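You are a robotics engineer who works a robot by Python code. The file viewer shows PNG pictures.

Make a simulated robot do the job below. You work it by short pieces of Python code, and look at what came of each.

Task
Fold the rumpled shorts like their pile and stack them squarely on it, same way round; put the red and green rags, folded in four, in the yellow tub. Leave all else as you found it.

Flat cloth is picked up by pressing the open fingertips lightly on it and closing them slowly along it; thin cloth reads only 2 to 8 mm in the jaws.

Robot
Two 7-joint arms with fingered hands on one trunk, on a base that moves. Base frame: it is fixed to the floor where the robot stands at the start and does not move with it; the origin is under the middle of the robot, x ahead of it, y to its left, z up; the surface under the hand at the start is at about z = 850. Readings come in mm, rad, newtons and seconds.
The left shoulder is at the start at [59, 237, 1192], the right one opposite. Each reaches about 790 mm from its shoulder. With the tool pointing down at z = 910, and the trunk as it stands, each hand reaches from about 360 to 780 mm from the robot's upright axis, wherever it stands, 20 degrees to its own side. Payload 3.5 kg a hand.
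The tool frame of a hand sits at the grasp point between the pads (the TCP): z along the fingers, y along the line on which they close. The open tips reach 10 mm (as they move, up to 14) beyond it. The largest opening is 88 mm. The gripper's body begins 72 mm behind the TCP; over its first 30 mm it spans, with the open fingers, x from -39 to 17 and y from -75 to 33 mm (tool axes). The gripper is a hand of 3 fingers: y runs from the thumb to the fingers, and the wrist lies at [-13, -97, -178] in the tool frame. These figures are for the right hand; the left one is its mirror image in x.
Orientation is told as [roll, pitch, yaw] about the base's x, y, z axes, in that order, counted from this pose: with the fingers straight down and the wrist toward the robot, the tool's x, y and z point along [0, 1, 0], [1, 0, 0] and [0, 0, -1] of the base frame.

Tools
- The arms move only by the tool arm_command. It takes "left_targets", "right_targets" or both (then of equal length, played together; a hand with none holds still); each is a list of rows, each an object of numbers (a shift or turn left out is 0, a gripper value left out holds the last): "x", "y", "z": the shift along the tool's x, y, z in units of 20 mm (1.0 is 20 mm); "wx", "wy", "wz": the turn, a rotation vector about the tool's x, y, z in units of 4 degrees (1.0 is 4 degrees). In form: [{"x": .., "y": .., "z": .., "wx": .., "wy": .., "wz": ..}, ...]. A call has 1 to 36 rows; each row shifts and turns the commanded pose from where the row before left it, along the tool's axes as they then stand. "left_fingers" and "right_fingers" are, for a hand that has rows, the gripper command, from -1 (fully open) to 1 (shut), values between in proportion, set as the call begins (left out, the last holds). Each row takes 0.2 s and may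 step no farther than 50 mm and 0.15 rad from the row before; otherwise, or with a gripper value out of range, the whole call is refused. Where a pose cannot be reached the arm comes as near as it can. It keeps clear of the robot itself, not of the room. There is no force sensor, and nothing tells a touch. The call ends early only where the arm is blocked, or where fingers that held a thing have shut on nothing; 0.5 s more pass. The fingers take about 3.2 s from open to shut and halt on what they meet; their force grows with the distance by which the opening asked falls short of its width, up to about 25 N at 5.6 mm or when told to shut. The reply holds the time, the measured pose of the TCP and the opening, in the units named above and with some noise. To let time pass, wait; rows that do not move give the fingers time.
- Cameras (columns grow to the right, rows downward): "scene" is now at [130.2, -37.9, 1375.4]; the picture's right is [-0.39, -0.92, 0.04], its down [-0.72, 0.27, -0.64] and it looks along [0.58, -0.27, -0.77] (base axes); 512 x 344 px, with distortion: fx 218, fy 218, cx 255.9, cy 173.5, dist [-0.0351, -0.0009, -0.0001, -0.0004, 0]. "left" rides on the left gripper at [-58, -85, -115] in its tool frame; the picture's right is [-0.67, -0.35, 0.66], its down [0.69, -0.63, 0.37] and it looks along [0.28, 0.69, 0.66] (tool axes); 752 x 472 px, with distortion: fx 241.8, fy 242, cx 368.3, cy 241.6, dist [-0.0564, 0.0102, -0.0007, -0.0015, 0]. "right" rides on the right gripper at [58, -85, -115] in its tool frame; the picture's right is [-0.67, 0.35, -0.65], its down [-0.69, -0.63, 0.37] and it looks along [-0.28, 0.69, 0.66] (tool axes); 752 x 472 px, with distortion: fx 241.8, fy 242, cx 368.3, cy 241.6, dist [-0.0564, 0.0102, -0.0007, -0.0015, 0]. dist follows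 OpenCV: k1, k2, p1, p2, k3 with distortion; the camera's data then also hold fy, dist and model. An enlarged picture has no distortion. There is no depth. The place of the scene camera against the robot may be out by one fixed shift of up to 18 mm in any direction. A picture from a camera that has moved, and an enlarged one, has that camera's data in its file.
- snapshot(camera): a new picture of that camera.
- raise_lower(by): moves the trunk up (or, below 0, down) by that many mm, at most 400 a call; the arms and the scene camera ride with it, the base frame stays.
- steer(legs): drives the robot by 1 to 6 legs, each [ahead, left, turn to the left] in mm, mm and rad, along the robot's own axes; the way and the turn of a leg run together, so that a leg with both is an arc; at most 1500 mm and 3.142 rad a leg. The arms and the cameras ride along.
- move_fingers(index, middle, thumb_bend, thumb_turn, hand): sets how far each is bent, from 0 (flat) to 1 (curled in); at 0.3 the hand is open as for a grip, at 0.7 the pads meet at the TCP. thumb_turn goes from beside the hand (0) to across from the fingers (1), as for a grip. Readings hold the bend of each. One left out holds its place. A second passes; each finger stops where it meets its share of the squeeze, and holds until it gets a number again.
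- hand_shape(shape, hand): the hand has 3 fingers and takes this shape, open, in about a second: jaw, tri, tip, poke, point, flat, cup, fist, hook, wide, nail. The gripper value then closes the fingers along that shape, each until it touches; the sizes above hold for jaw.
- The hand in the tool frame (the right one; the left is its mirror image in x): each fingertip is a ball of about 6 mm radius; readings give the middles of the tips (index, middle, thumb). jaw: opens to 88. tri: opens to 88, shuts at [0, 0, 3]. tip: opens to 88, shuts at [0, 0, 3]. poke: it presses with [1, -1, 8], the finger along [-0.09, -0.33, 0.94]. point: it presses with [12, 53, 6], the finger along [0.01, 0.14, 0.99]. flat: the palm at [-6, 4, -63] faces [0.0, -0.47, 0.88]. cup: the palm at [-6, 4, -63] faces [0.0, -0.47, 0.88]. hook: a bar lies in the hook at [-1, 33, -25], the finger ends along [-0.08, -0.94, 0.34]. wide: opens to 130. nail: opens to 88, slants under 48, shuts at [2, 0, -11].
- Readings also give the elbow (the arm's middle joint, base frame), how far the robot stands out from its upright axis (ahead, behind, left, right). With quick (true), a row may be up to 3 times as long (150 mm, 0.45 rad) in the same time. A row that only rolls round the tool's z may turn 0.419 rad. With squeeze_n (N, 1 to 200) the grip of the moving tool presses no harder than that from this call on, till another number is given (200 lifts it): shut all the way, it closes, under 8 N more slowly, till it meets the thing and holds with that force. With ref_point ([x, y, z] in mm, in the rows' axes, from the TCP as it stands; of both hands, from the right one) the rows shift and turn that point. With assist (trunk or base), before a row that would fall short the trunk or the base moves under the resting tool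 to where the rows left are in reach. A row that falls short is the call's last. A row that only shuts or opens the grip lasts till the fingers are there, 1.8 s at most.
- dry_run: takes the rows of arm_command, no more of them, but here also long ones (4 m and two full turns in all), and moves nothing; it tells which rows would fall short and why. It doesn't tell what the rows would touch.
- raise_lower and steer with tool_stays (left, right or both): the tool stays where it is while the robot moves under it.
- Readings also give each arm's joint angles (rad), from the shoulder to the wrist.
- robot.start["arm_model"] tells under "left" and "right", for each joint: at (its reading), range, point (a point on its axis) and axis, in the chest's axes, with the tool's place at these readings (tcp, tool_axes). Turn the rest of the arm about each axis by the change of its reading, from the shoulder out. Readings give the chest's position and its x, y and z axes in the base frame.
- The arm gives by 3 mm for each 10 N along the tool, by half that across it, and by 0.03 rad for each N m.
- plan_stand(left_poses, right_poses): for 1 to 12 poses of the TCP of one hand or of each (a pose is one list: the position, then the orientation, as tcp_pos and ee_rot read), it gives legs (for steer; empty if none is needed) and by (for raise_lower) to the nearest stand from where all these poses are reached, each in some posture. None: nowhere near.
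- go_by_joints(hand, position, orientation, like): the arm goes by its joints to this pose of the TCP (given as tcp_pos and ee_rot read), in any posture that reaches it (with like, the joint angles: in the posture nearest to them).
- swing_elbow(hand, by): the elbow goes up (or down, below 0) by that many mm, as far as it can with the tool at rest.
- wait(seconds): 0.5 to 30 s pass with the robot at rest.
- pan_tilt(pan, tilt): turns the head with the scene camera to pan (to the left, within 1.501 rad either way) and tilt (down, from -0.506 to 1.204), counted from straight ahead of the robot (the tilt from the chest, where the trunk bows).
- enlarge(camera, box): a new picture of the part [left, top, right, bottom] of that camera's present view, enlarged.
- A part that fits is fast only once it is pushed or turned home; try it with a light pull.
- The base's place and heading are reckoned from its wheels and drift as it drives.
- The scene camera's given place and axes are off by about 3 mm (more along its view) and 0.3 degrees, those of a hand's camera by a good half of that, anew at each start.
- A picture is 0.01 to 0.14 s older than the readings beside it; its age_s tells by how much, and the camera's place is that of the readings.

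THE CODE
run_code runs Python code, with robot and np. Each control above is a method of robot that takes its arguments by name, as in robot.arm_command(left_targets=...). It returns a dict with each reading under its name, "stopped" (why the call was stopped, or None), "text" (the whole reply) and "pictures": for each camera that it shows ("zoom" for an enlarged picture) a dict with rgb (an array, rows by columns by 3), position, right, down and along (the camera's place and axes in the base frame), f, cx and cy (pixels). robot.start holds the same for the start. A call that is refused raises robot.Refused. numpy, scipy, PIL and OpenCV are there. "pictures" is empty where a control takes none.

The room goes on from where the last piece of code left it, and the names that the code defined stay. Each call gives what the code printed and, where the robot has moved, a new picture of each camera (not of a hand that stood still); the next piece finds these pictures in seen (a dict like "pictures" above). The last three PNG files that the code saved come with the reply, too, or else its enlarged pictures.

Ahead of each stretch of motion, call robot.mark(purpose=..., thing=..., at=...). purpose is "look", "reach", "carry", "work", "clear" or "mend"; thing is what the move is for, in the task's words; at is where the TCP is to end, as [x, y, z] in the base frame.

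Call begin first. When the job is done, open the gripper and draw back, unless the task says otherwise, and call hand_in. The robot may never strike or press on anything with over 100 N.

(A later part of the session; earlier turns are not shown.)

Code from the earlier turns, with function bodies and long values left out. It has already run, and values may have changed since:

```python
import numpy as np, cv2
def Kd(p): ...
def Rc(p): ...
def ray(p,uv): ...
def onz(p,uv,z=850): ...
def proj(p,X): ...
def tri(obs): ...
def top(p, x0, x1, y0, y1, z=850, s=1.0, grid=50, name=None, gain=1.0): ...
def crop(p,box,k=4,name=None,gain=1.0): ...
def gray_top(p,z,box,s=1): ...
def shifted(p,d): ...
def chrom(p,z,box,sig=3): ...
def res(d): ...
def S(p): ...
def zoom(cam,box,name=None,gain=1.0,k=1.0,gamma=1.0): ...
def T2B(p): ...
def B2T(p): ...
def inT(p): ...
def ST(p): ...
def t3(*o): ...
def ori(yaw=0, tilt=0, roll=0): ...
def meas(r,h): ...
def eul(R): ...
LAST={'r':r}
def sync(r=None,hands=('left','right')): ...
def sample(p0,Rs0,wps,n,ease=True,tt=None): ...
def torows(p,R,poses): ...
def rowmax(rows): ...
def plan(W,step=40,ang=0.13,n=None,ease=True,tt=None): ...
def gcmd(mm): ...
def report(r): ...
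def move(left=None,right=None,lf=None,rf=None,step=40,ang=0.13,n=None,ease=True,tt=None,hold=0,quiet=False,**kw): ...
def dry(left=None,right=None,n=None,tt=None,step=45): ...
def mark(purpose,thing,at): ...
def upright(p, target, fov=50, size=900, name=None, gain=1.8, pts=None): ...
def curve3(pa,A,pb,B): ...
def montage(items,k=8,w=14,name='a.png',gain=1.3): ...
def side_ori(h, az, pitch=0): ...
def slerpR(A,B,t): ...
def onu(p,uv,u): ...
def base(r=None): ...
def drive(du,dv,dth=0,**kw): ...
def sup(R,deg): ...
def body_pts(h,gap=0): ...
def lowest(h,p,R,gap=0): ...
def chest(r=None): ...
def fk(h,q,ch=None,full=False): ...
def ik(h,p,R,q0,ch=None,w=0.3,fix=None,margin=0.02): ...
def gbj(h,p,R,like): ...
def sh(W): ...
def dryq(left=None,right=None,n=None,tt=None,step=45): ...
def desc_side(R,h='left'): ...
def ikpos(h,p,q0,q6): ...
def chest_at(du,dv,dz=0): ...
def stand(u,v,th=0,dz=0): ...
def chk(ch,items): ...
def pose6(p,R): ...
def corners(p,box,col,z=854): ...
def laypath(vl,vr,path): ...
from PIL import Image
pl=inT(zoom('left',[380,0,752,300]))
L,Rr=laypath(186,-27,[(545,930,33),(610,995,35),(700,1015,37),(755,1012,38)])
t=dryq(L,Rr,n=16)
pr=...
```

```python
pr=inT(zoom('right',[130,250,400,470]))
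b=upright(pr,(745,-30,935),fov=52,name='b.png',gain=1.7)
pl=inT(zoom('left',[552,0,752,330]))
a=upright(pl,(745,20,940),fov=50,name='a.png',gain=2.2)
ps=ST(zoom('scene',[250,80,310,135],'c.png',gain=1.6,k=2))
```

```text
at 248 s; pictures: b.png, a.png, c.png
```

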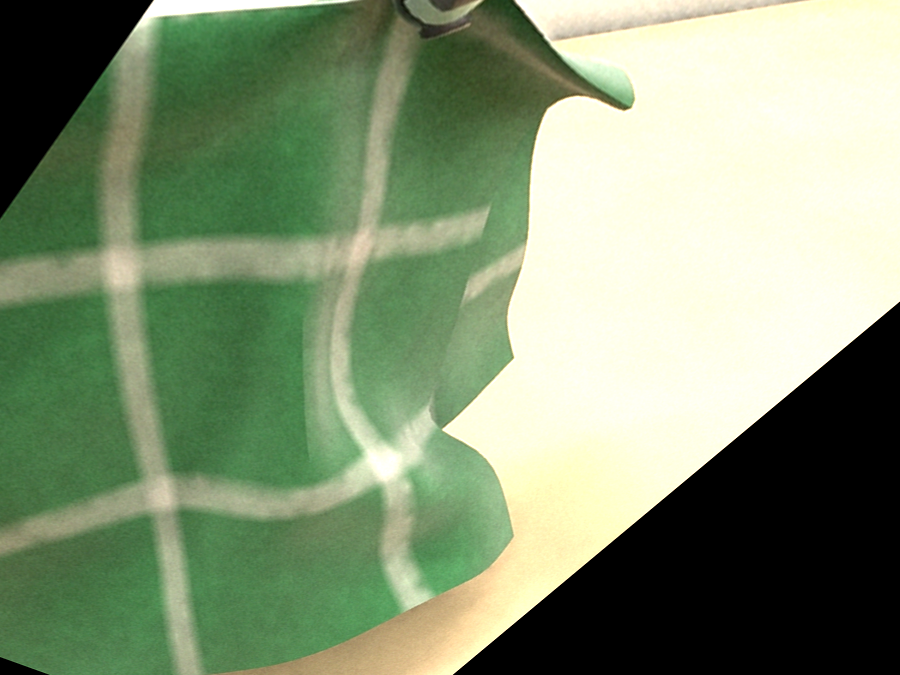

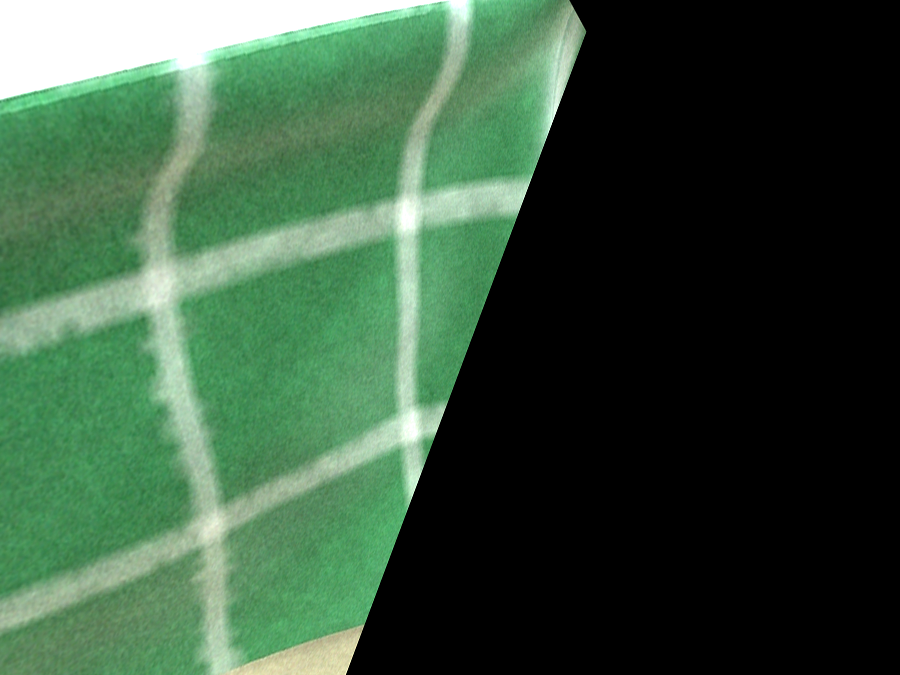

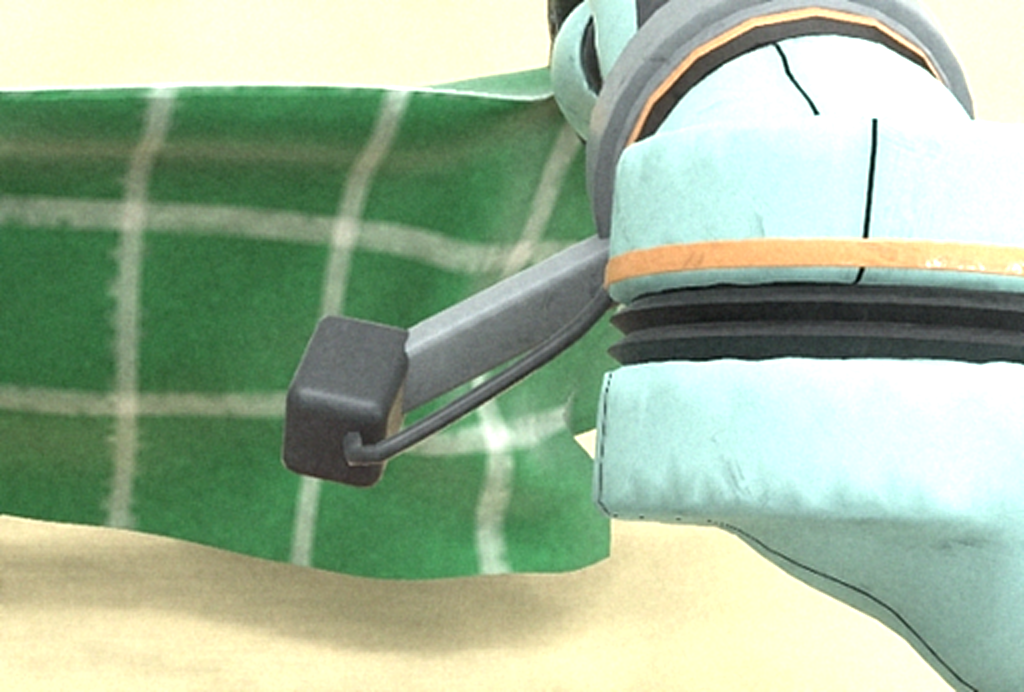

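```python
for tl in (-10,-20,-30):
    L,Rr=laypath(186,-27,[(650,1012,15),(535,1005,0),(560,985,tl*.3),(600,955,tl*.5),(640,920,tl*.7),(675,888,tl*.9),(715,868,tl)])
    print(tl,dryq(L,Rr,n=34))
    print(lowest('left',np.array([700,173,868.]),ori(0,tl),0),lowest('left',np.array([700,173,868.]),ori(0,tl),20))
print([j['range'] for j in robot.start['arm_model']['left']['joints']] if 'joints' in robot.start['arm_model']['left'] else robot.start['arm_model']['left'])
```

```text
-10 every row is in reach
865.7425736903299 864.0060919136606
-20 every row is in reach
863.5537381367664 860.1335367035097
-30 every row is in reach
861.5 856.5
{'at': [1.16693, 0.48887, -0.47368, 1.76034, 1.49994, -2.42636, 1.76575], 'range': [[-1.15192, 2.96706], [-0.40143, 2.56563], [-2.56563, 2.56563], [0.03491, 2.51327], [-2.86234, 2.86234], [-2.86234, 2.86234], [-3.00197, 3.00197]], 'point': [[37.0, 174.1, 0.8], [55.3, 238.0, 12.3], [136.9, 264.4, -15.8], [339.8, 307.2, -63.5], [390.6, 247.6, -8.0], [439.0, 111.0, 121.5], [476.5, 110.9, 81.3]], 'axis': [[0.0006, -0.9556, -0.2946], [0.3908, -0.271, 0.8797], [-0.904, -0.2931, 0.3113], [-0.0239, -0.6924, -0.7212], [-0.2489, 0.7028, -0.6665], [-0.9623, 0.1678, -0.2142], [-0.6821, 0.0023, 0.7312]], 'slides': [False, False, False, False, False, False, False], 'tcp': [553.9, 97.8, -45.1], 'tool_axes': [[0.0006, 1.0, -0.0026], [0.9945, -0.0004, 0.1047], [0.1047, -0.0026, -0.9945]]}
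at 248 s; pictures: scene
```

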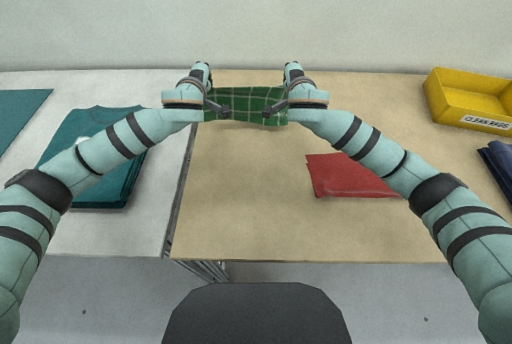

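```python
L,Rr=laypath(186,-27,[(640,1014,15),(520,1006,-6)])
t=dryq(L,Rr,n=13);print(t)
if 'every row' in t:
    mark('mend','green rag',(520,-27,1006))
    r=move(left=L,right=Rr,n=13,hold=1)
    ps=ST(zoom('scene',[170,100,340,215]))
    c=upright(ps,(520,75,950),fov=42,name='c.png',gain=1.4)
    pr=inT(robot.snapshot(camera='right')['pictures']['right'])
    b=upright(pr,(520,0,940),fov=85,name='b.png',gain=1.4)
```

```text
every row is in reach
t=250.6 stopped=None
 left: [ 517.8  186.6 1006.2] err=[-2.2  0.6  0.2] rot_err=0.6 gap=0.0 elbow=[ 388.  463. 1089.] q=[ 1.02  0.83 -0.73  2.29  1.74 -2.38  2.2 ]
 right: [ 516.5  -26.9 1006.7] err=[-3.5  0.1  0.7] rot_err=0.3 gap=0.0 elbow=[ 403. -288. 1054.] q=[ 1.01  0.6  -0.7   2.23  1.88 -2.72  2.43]
at 251 s; pictures: scene, right, left, c.png, b.png
```

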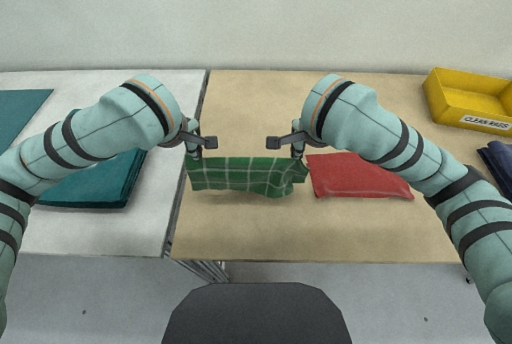

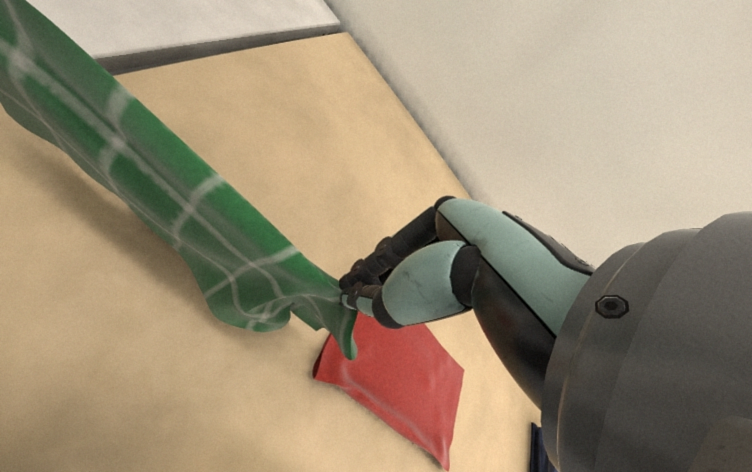

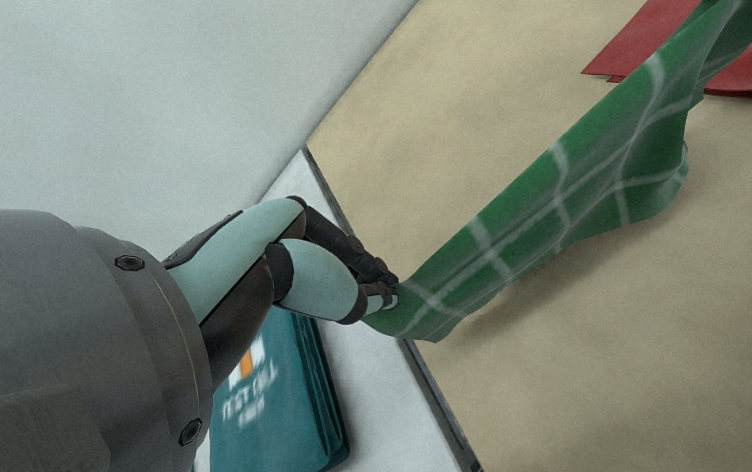

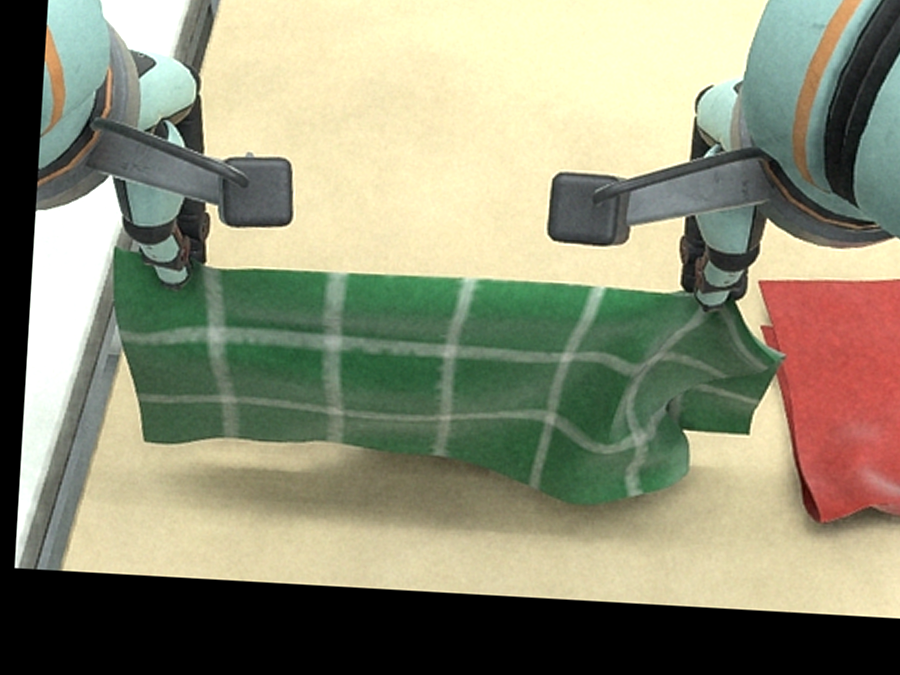

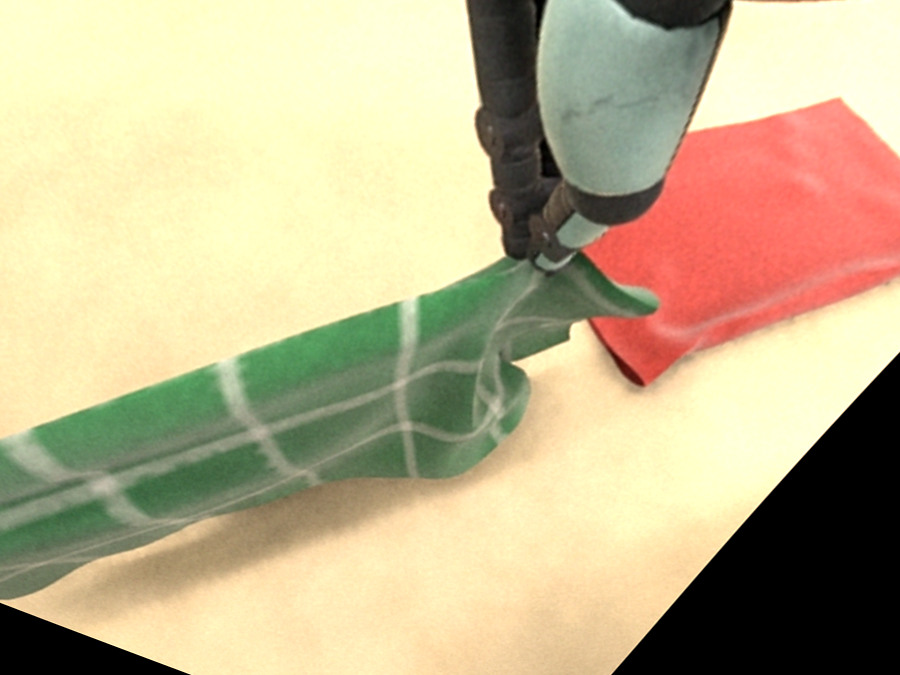

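```python
L,Rr=laypath(184,-29,[(548,986,-7),(588,959,-11),(632,923,-15),(675,889,-19),(715,868,-22)])
t=dryq(L,Rr,n=19);print(t)
if 'every row' in t:
    mark('mend','green rag',(715,-29,868))
    r=move(left=L,right=Rr,n=19)
    ps=ST(zoom('scene',[170,100,340,215]))
    top(ps,520,800,-150,260,z=855,s=2,name='a.png',gain=1.4)
    pr=inT(robot.snapshot(camera='right')['pictures']['right'])
    b=upright(pr,(660,-10,860),fov=85,name='b.png',gain=1.4)
```

```text
every row is in reach
t=255.9 stopped=None
 left: [713.3 183.7 867.2] err=[-1.7 -0.3 -0.8] rot_err=0.4 gap=0.0 elbow=[ 430.  329. 1065.] q=[ 1.14  0.37 -0.65  0.94  1.26 -1.72  1.08]
 right: [712.1 -28.2 868.7] err=[-2.9  0.8  0.7] rot_err=0.1 gap=0.0 elbow=[ 432. -178. 1064.] q=[ 1.17  0.26 -0.59  0.87  1.17 -1.74  1.1 ]
at 256 s; pictures: scene, right, left, a.png, b.png
```

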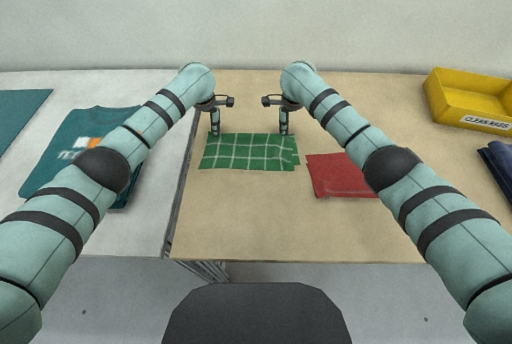

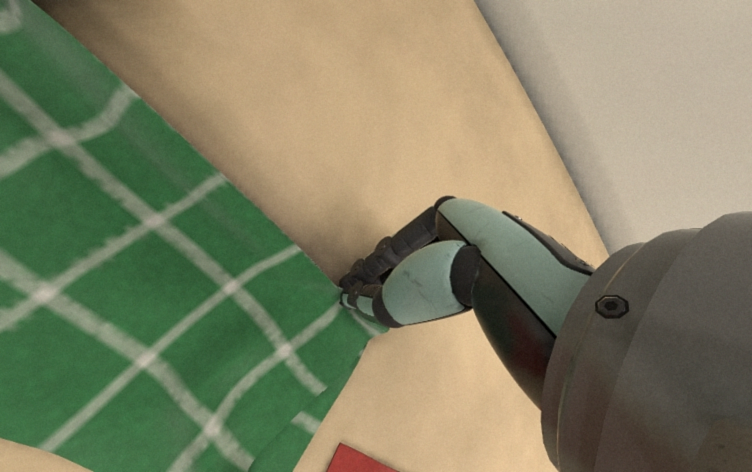

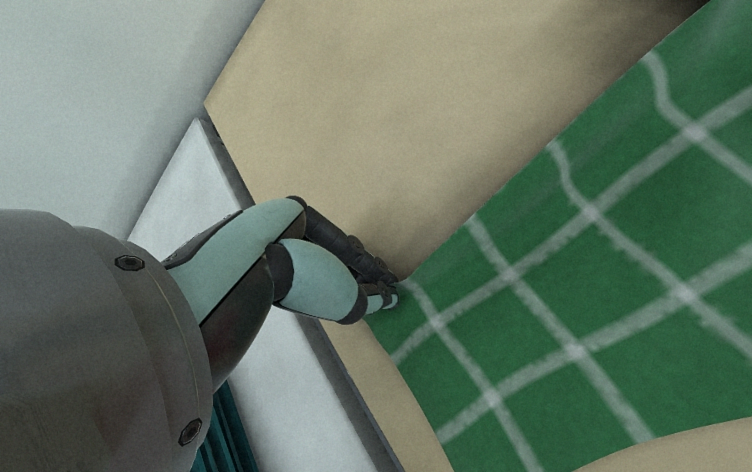

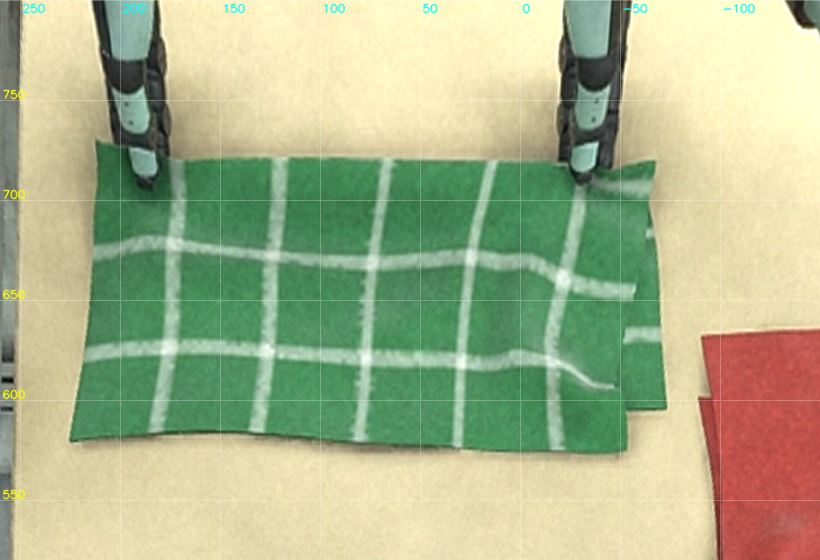

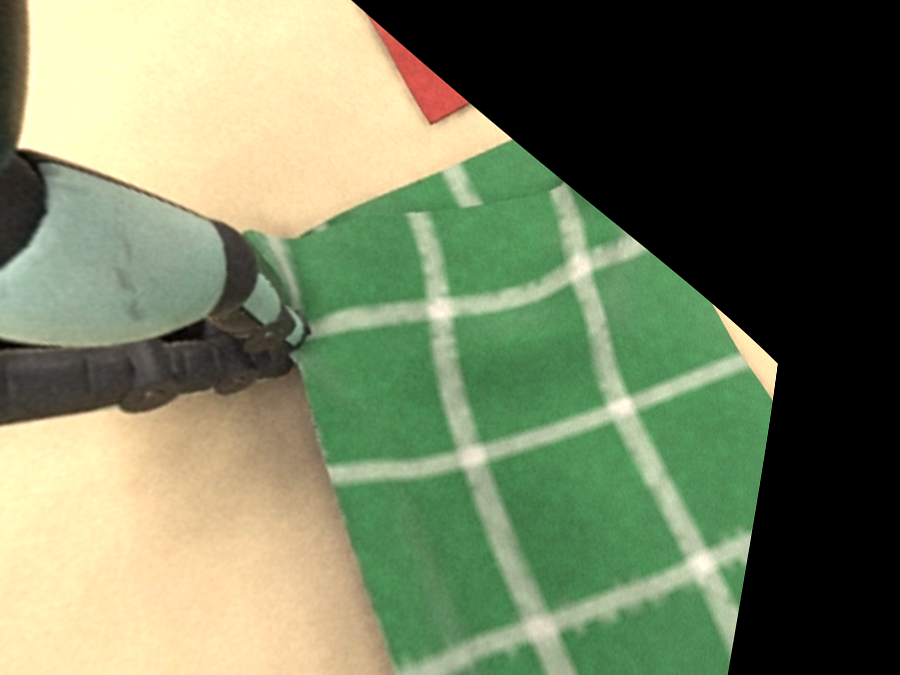

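```python
mark('clear','green rag',(722,-29,930))
L,Rr=laypath(184,-29,[(718,872,-22)])
r=move(left=L,right=Rr,lf=20,rf=20,n=2,hold=3,quiet=True)
L,Rr=laypath(184,-29,[(728,885,-20),(722,930,-10)])
r=move(left=L,right=Rr,n=6)
ps=ST(zoom('scene',[185,110,315,197]))
top(ps,520,800,-150,260,z=855,s=2,name='a.png',gain=1.4)
ps2=ST(zoom('scene',[270,125,330,185],'c.png',gain=1.5,k=2))
```

```text
t=259.6 stopped=None
 left: [719.3 184.6 930.6] err=[-2.7  0.6  0.6] rot_err=0.2 gap=20.0 elbow=[ 424.  364. 1065.] q=[ 1.1   0.48 -0.63  1.27  1.2  -1.78  1.24]
 right: [718.5 -29.  930.5] err=[-3.5  0.   0.5] rot_err=0.3 gap=18.9 elbow=[ 428. -210. 1059.] q=[ 1.12  0.35 -0.58  1.21  1.11 -1.83  1.26]
at 260 s; pictures: scene, right, left, a.png, c.png
```

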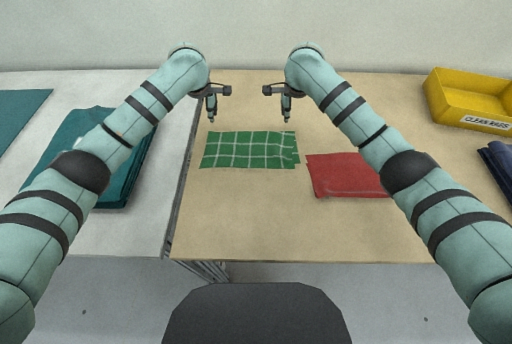

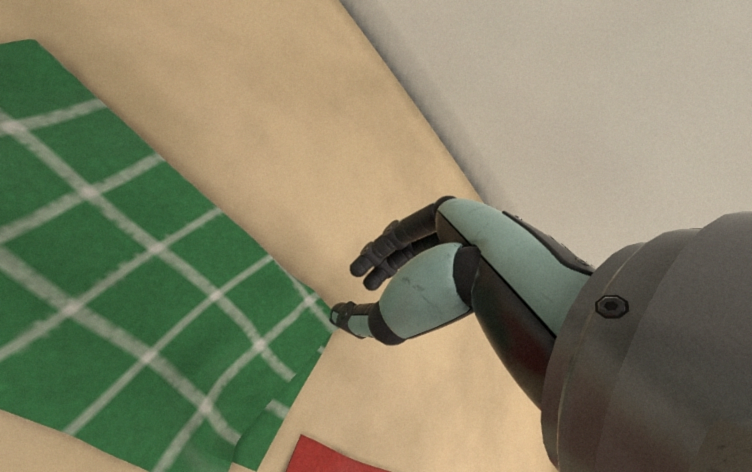

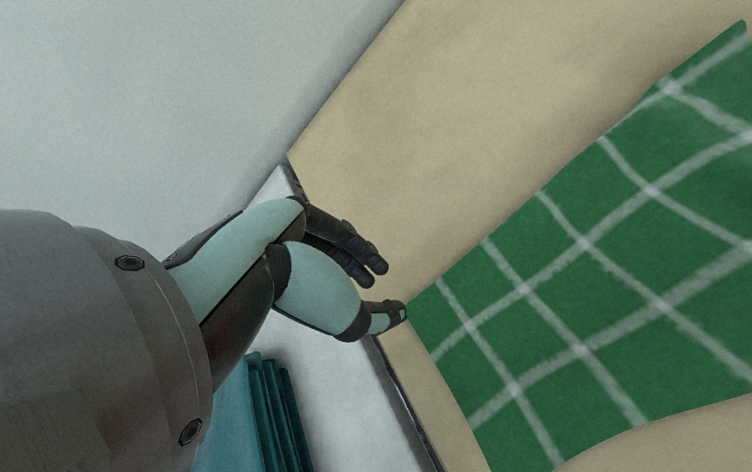

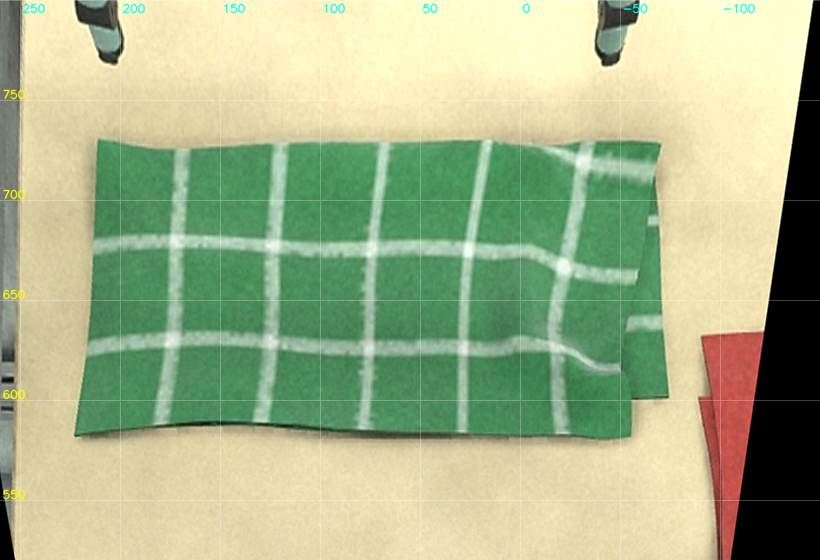

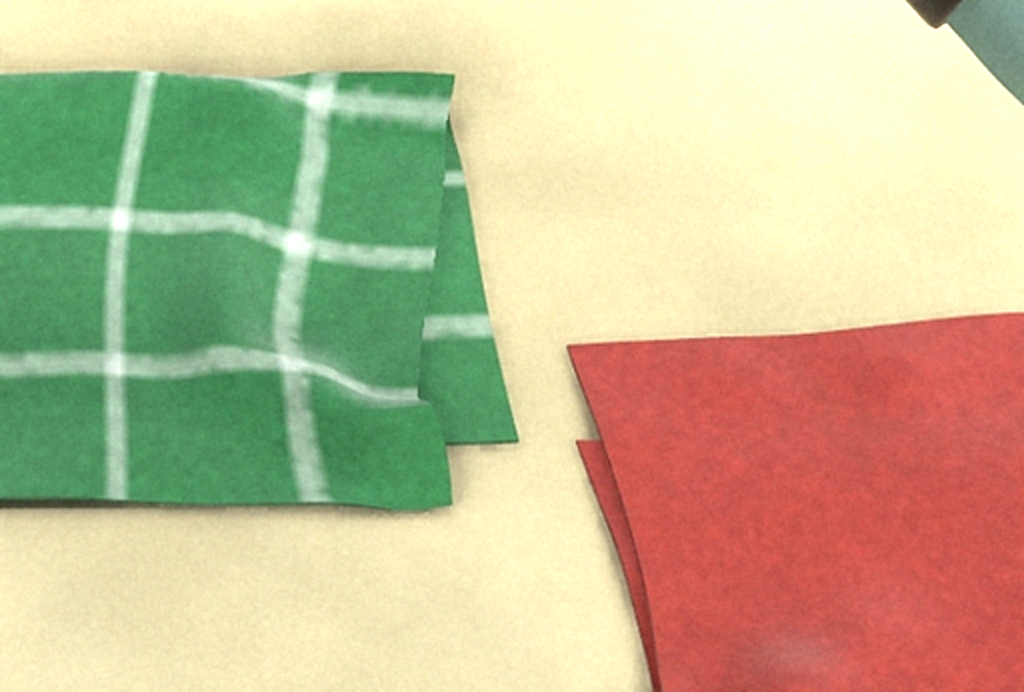

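```python
ps=ST(zoom('scene',[290,130,430,224]))
top(ps,450,680,-420,-50,z=855,s=2.4,name='a.png',gain=1.4)
```

```text
at 260 s; pictures: a.png
```

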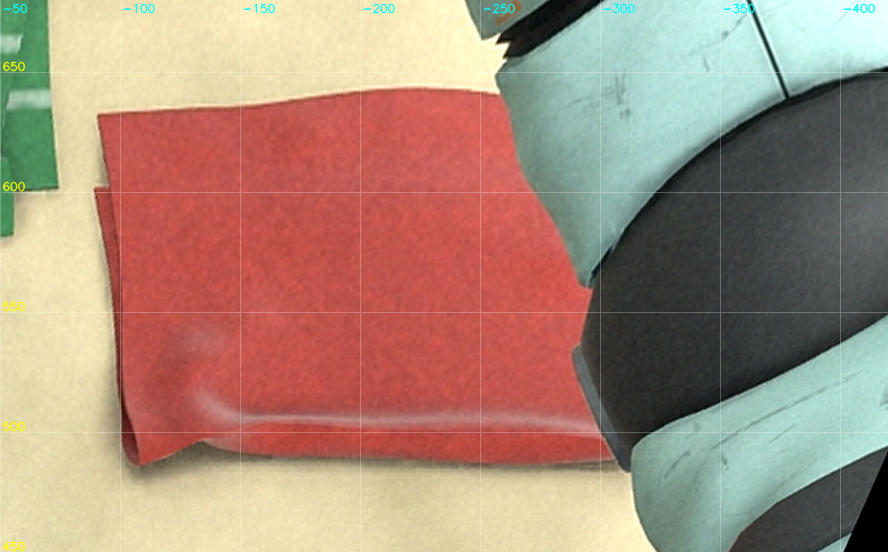

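```python
for vb in (-90,-130):
    print(vb);ch=stand(96.5,vb,0)
    chk(ch,[('left',(620,-118,859),ori(-90)),('right',(620,-343,859),ori(90)),('left',(455,-118,975),ori(-90)),('right',(455,-343,975),ori(90)),('left',(655,75,859),ori(-90)),('right',(540,-232,859),ori(90)),('left',(655,75,1015),ori(-90)),('right',(540,-232,1015),ori(90))])
print(LAST['r']['left_joint angles'],LAST['r']['right_joint angles'])
```

```text
-90
   left (620, -118, 859) [ 0.96  0.14 -0.44  1.1   1.54 -1.67 -0.44] 0.0 elbow [ 391.  131. 1003.] wrist [ 633.  -21. 1037.]
   right (620, -343, 859) [ 0.74  0.51 -0.06  1.19  1.9  -2.13 -0.62] 0.0 elbow [ 349. -448.  992.] wrist [ 633. -440. 1037.]
   left (455, -118, 975) [ 0.92  0.44 -0.69  2.03  1.76 -1.81  0.38] 0.0 elbow [ 389.  217. 1013.] wrist [ 468.  -21. 1153.]
   right (455, -343, 975) [ 0.39  0.88  0.01  2.09  2.36 -2.13 -0.05] 0.0 elbow [ 248. -557. 1009.] wrist [ 468. -440. 1153.]
   left (655, 75, 859) [ 0.88  0.38 -0.15  1.04  1.75 -1.97 -0.65] 0.0 elbow [ 385.  214. 1007.] wrist [ 668.  172. 1037.]
   right (540, -232, 859) [ 0.57  0.52 -0.32  1.69  1.82 -1.89 -0.33] 0.0 elbow [ 307. -455.  959.] wrist [ 553. -329. 1037.]
   left (655, 75, 1015) [ 1.07  0.51 -0.17  1.22  2.12 -2.28 -0.18] 0.0 elbow [ 416.  235. 1069.] wrist [ 668.  172. 1193.]
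   right (540, -232, 1015) [ 0.85  0.69 -0.3   1.84  2.21 -2.09  0.1 ] 0.0 elbow [ 366. -481. 1037.] wrist [ 553. -329. 1193.]
-130
   left (620, -118, 859) [ 0.9   0.21 -0.41  1.18  1.6  -1.74 -0.44] 0.0 elbow [385. 117. 994.] wrist [ 633.  -21. 1037.]
   right (620, -343, 859) [ 0.74  0.47 -0.12  1.24  1.86 -2.06 -0.58] 0.0 elbow [ 352. -475.  987.] wrist [ 633. -440. 1037.]
   left (455, -118, 975) [ 0.86  0.54 -0.63  2.1   1.83 -1.82  0.34] 0.0 elbow [ 375.  211. 1012.] wrist [ 468.  -21. 1153.]
   right (455, -343, 975) [ 0.46  0.85 -0.1   2.14  2.27 -2.06  0.02] 0.0 elbow [ 267. -585. 1007.] wrist [ 468. -440. 1153.]
   left (655, 75, 859) [ 0.87  0.42 -0.1   1.01  1.79 -2.03 -0.7 ] 0.0 elbow [ 382.  189. 1010.] wrist [ 668.  172. 1037.]
   right (540, -232, 859) [ 0.62  0.47 -0.41  1.68  1.75 -1.83 -0.29] 0.0 elbow [ 319. -478.  960.] wrist [ 553. -329. 1037.]
   left (655, 75, 1015) [ 1.05  0.58 -0.14  1.19  2.18 -2.34 -0.21] 0.0 elbow [ 410.  215. 1073.] wrist [ 668.  172. 1193.]
   right (540, -232, 1015) [ 0.9   0.61 -0.36  1.83  2.13 -2.05  0.14] 0.0 elbow [ 380. -497. 1036.] wrist [ 553. -329. 1193.]
[1.103, 0.478, -0.634, 1.274, 1.196, -1.778, 1.244] [1.121, 0.349, -0.581, 1.211, 1.112, -1.834, 1.262]
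at 260 s; pictures: none, as the robot has not moved
```

```python
mark('reach','red rag',(719,-199,930))
r=drive(0,-170)
ps=ST(zoom('scene',[215,120,375,227]))
top(ps,450,680,-420,-50,z=855,s=2.4,name='a.png',gain=1.4)
pr=inT(robot.snapshot(camera='right')['pictures']['right'])
top(pr,450,750,-420,-50,z=855,s=2.4,name='b.png',gain=1.4)
```

```text
base [  99.111 -106.598    0.   ] stands out [670.0, 260.0, 380.0, 350.0]
t=261.7 stopped=None
 left: [719.6  16.1 930.7] err=[0. 0. 0.] rot_err=0.0 gap=20.0 elbow=[ 425.  197. 1065.] q=[ 1.1   0.48 -0.63  1.27  1.2  -1.78  1.24]
 right: [ 718.8 -197.8  930.5] err=[0. 0. 0.] rot_err=0.0 gap=18.9 elbow=[ 426. -379. 1057.] q=[ 1.12  0.35 -0.58  1.22  1.11 -1.83  1.26]
at 262 s; pictures: scene, right, left, a.png, b.png
```

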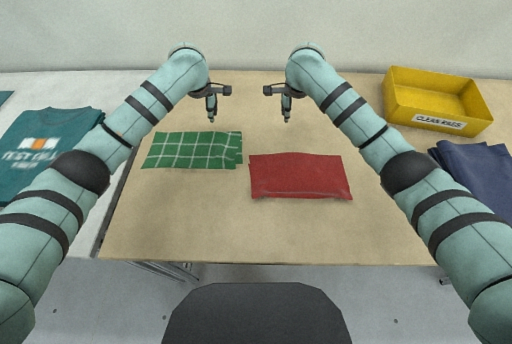

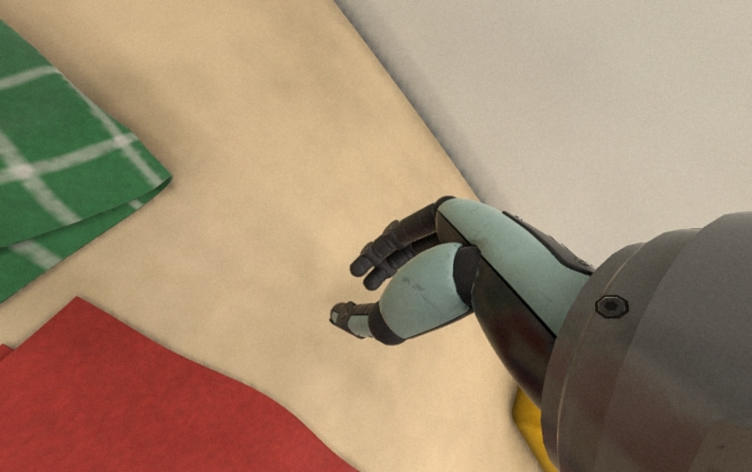

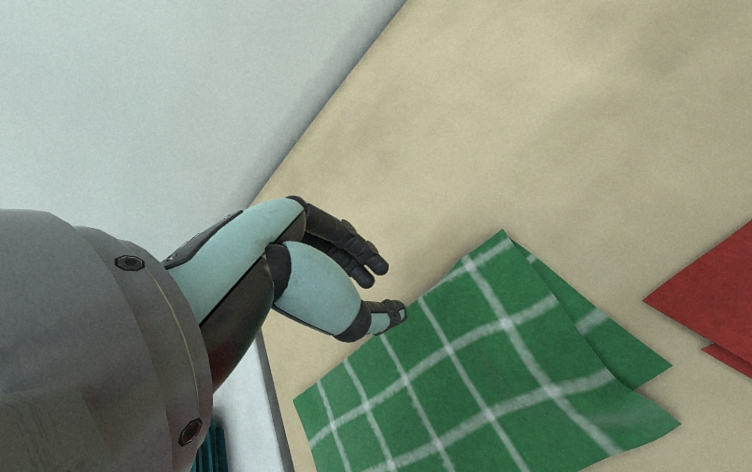

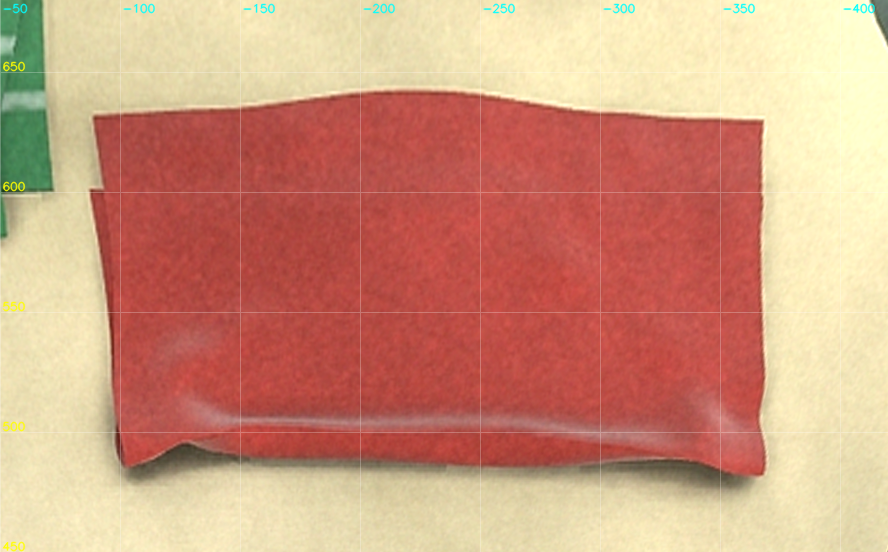

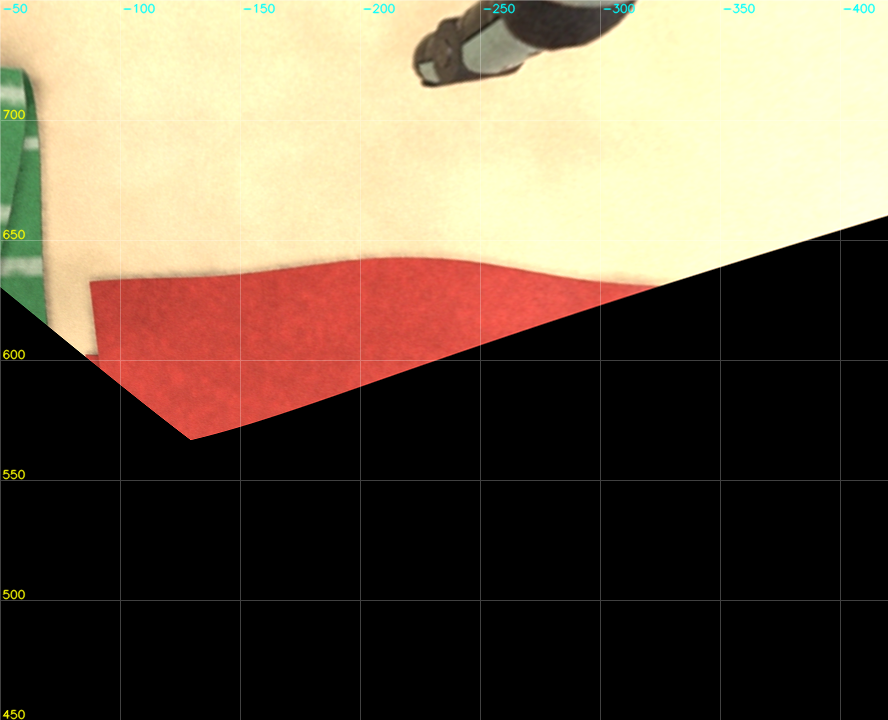

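```python
L=[((660,-60,925),ori(-48,-4)),((619,-120,878),ori(-90))]
Rr=[((660,-275,925),ori(48,-4)),((619,-336,878),ori(90))]
t=dryq(L,Rr,n=16);print(t)
if 'every row' in t:
    mark('reach','red rag',(619,-336,859))
    r=move(left=L,right=Rr,lf=32,rf=32,n=16)
    print(r['left_fingertips'],r['right_fingertips'])
    def tips(h,r=None):
        r=r or LAST['r'];p,R=meas(r,h);return np.array(r[h+'_fingertips'])@R.T+p
    print(tips('left').round(1),tips('right').round(1))
    pl=inT(robot.snapshot(camera='left')['pictures']['left']);pr=inT(robot.snapshot(camera='right')['pictures']['right'])
    a=top(pl,520,700,-230,-50,z=854,s=3,gain=1.6);b=top(pr,520,700,-410,-230,z=854,s=3,gain=1.4)
    Image.fromarray(np.hstack([a,b])).save('a.png')
```

```text
every row is in reach
t=265.8 stopped=None
 left: [ 618.7 -120.2  878.6] err=[-0.3 -0.2  0.6] rot_err=0.1 gap=32.3 elbow=[ 408.  160. 1024.] q=[ 1.    0.32 -0.66  1.24  1.72 -1.56 -0.36]
 right: [ 619.  -336.4  878. ] err=[-0.  -0.4  0. ] rot_err=0.4 gap=29.5 elbow=[ 353. -503. 1022.] q=[ 0.77  0.7  -0.36  1.31  2.05 -1.87 -0.6 ]
[[-4.6, 22.0, 3.2], [9.8, 21.8, 3.0], [0.0, -23.4, 2.2]] [[5.3, 22.2, 2.8], [-8.9, 22.1, 2.5], [-0.2, -22.7, 2.8]]
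[[ 614.1 -142.2  875.4]
 [ 628.5 -142.   875.6]
 [ 618.7  -96.8  876.4]] [[ 613.7 -314.2  875.3]
 [ 627.9 -314.3  875.6]
 [ 619.2 -359.1  875.1]]
at 266 s; pictures: scene, right, left, a.png
```

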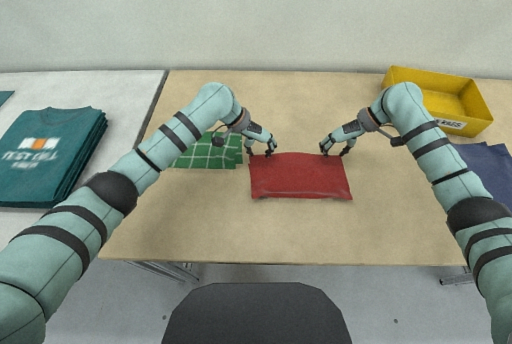

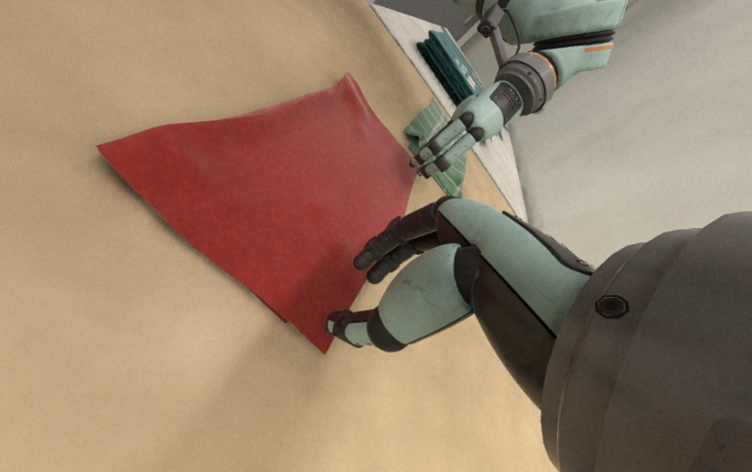

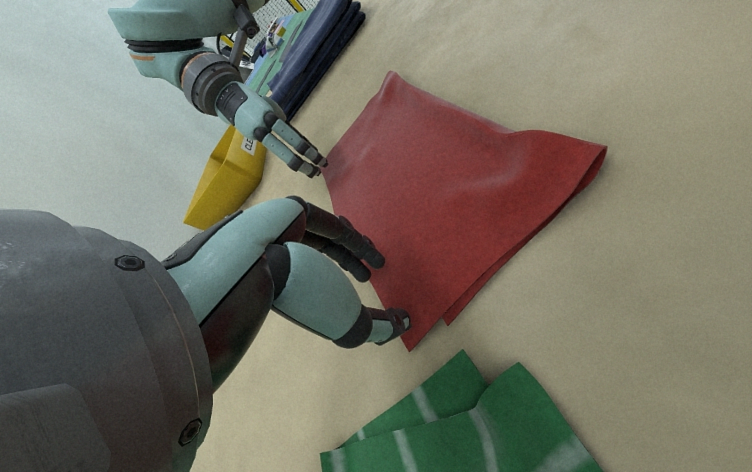

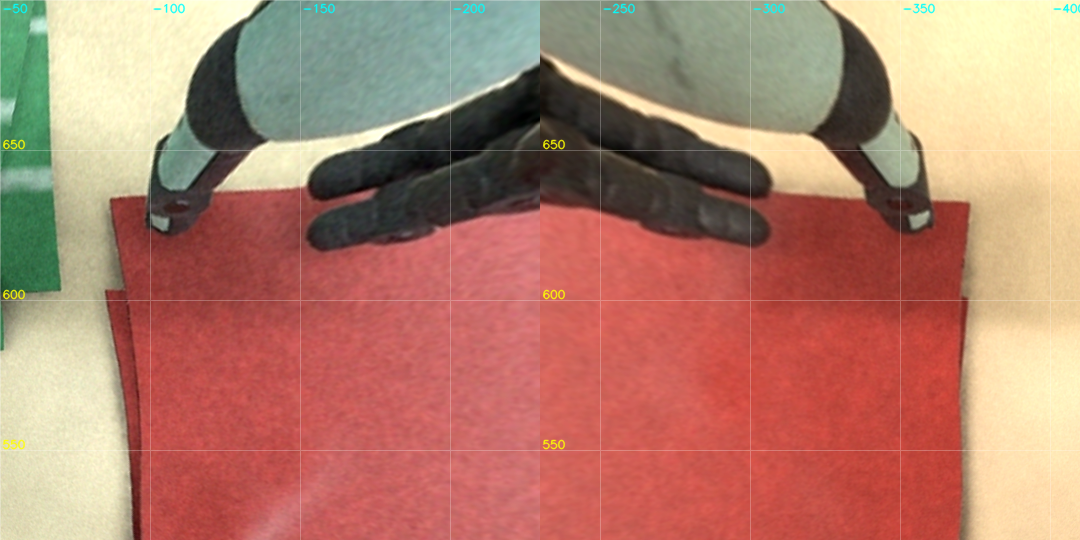

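```python
r=move(left=[((618.5,-120,859.3),None)],right=[((618,-339,859.0),None)],n=5,hold=1)
mark('work','red rag',(618,-324,859))
r=move(left=[((618.5,-135,859.3),None)],right=[((618,-324,859.0),None)],lf=0,rf=0,n=6,ease=False,hold=3)
print(r['left_fingertips'],r['right_fingertips'])
pl=inT(robot.snapshot(camera='left')['pictures']['left']);pr=inT(robot.snapshot(camera='right')['pictures']['right'])
a=upright(pl,(600,-135,860),fov=50,size=700);b=upright(pr,(600,-324,860),fov=50,size=700)
Image.fromarray(np.clip(np.hstack([a['rgb'],b['rgb']])*1.6,0,255).astype(np.uint8)).save('a.png')
```

```text
t=267.5 stopped=None
 left: [ 617.8 -120.5  861.6] err=[-0.7 -0.5  2.3] rot_err=0.1 gap=32.3 elbow=[ 405.  157. 1017.] q=[ 0.98  0.3  -0.66  1.21  1.69 -1.53 -0.41]
 right: [ 618.9 -338.2  860.8] err=[0.9 0.8 1.8] rot_err=0.3 gap=33.0 elbow=[ 350. -499. 1015.] q=[ 0.75  0.67 -0.35  1.27  2.01 -1.84 -0.66]
t=269.8 stopped=None
 left: [ 617.3 -135.7  862.1] err=[-1.2 -0.7  2.8] rot_err=0.1 gap=0.0 elbow=[ 407.  145. 1019.] q=[ 1.    0.27 -0.67  1.18  1.67 -1.52 -0.4 ]
 right: [ 618.2 -324.   861.1] err=[0.2 0.  2.1] rot_err=0.2 gap=0.0 elbow=[ 352. -491. 1010.] q=[ 0.76  0.64 -0.35  1.3   1.98 -1.85 -0.62]
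[[-5.8, 2.5, 3.3], [8.2, 1.2, 3.5], [0.6, -7.2, 3.3]] [[4.9, 3.4, 4.2], [-7.4, 1.1, 3.4], [0.0, -5.1, 3.3]]
at 270 s; pictures: scene, right, left, a.png
```

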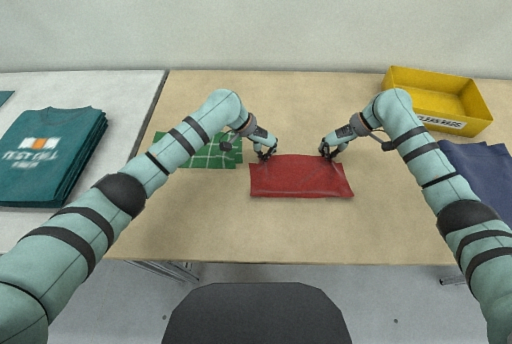

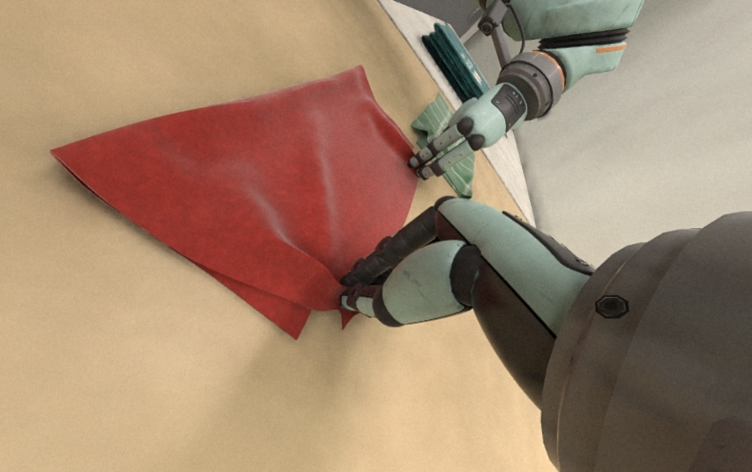

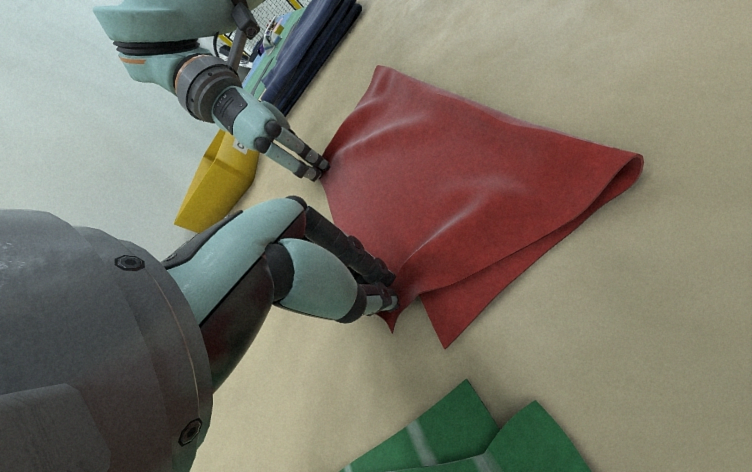

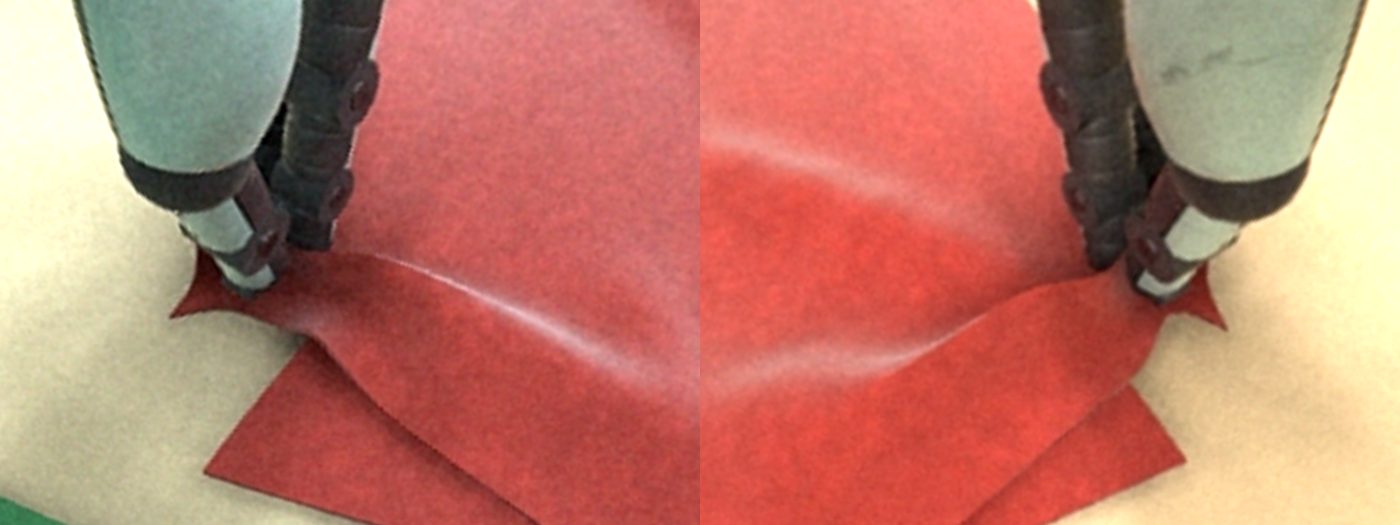

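```python
def fpath(vl,vr,P): return [((u,vl,z),ori(-90)) for u,z in P],[((u,vr,z),ori(90)) for u,z in P]
L,Rr=fpath(-134,-325,[(603,900),(565,943),(510,968),(452,966)])
t=dryq(L,Rr,n=14);print(t)
if 'every row' in t:
    mark('work','red rag',(452,-325,966))
    r=move(left=L,right=Rr,n=14)
    ps=ST(zoom('scene',[225,130,375,230]))
    top(ps,430,680,-420,-50,z=854,s=2.4,name='a.png',gain=1.4)
```

```text
every row is in reach
t=273.1 stopped=None
 left: [ 451.6 -135.   967. ] err=[-0.4 -1.   1. ] rot_err=0.1 gap=0.0 elbow=[ 397.  217. 1027.] q=[ 0.95  0.51 -0.78  2.07  1.72 -1.68  0.38]
 right: [ 453.  -324.9  966.3] err=[1.  0.1 0.3] rot_err=0.2 gap=0.0 elbow=[ 257. -594. 1046.] q=[ 0.45  1.04 -0.21  2.17  2.22 -1.78 -0.15]
at 273 s; pictures: scene, right, left, a.png
```

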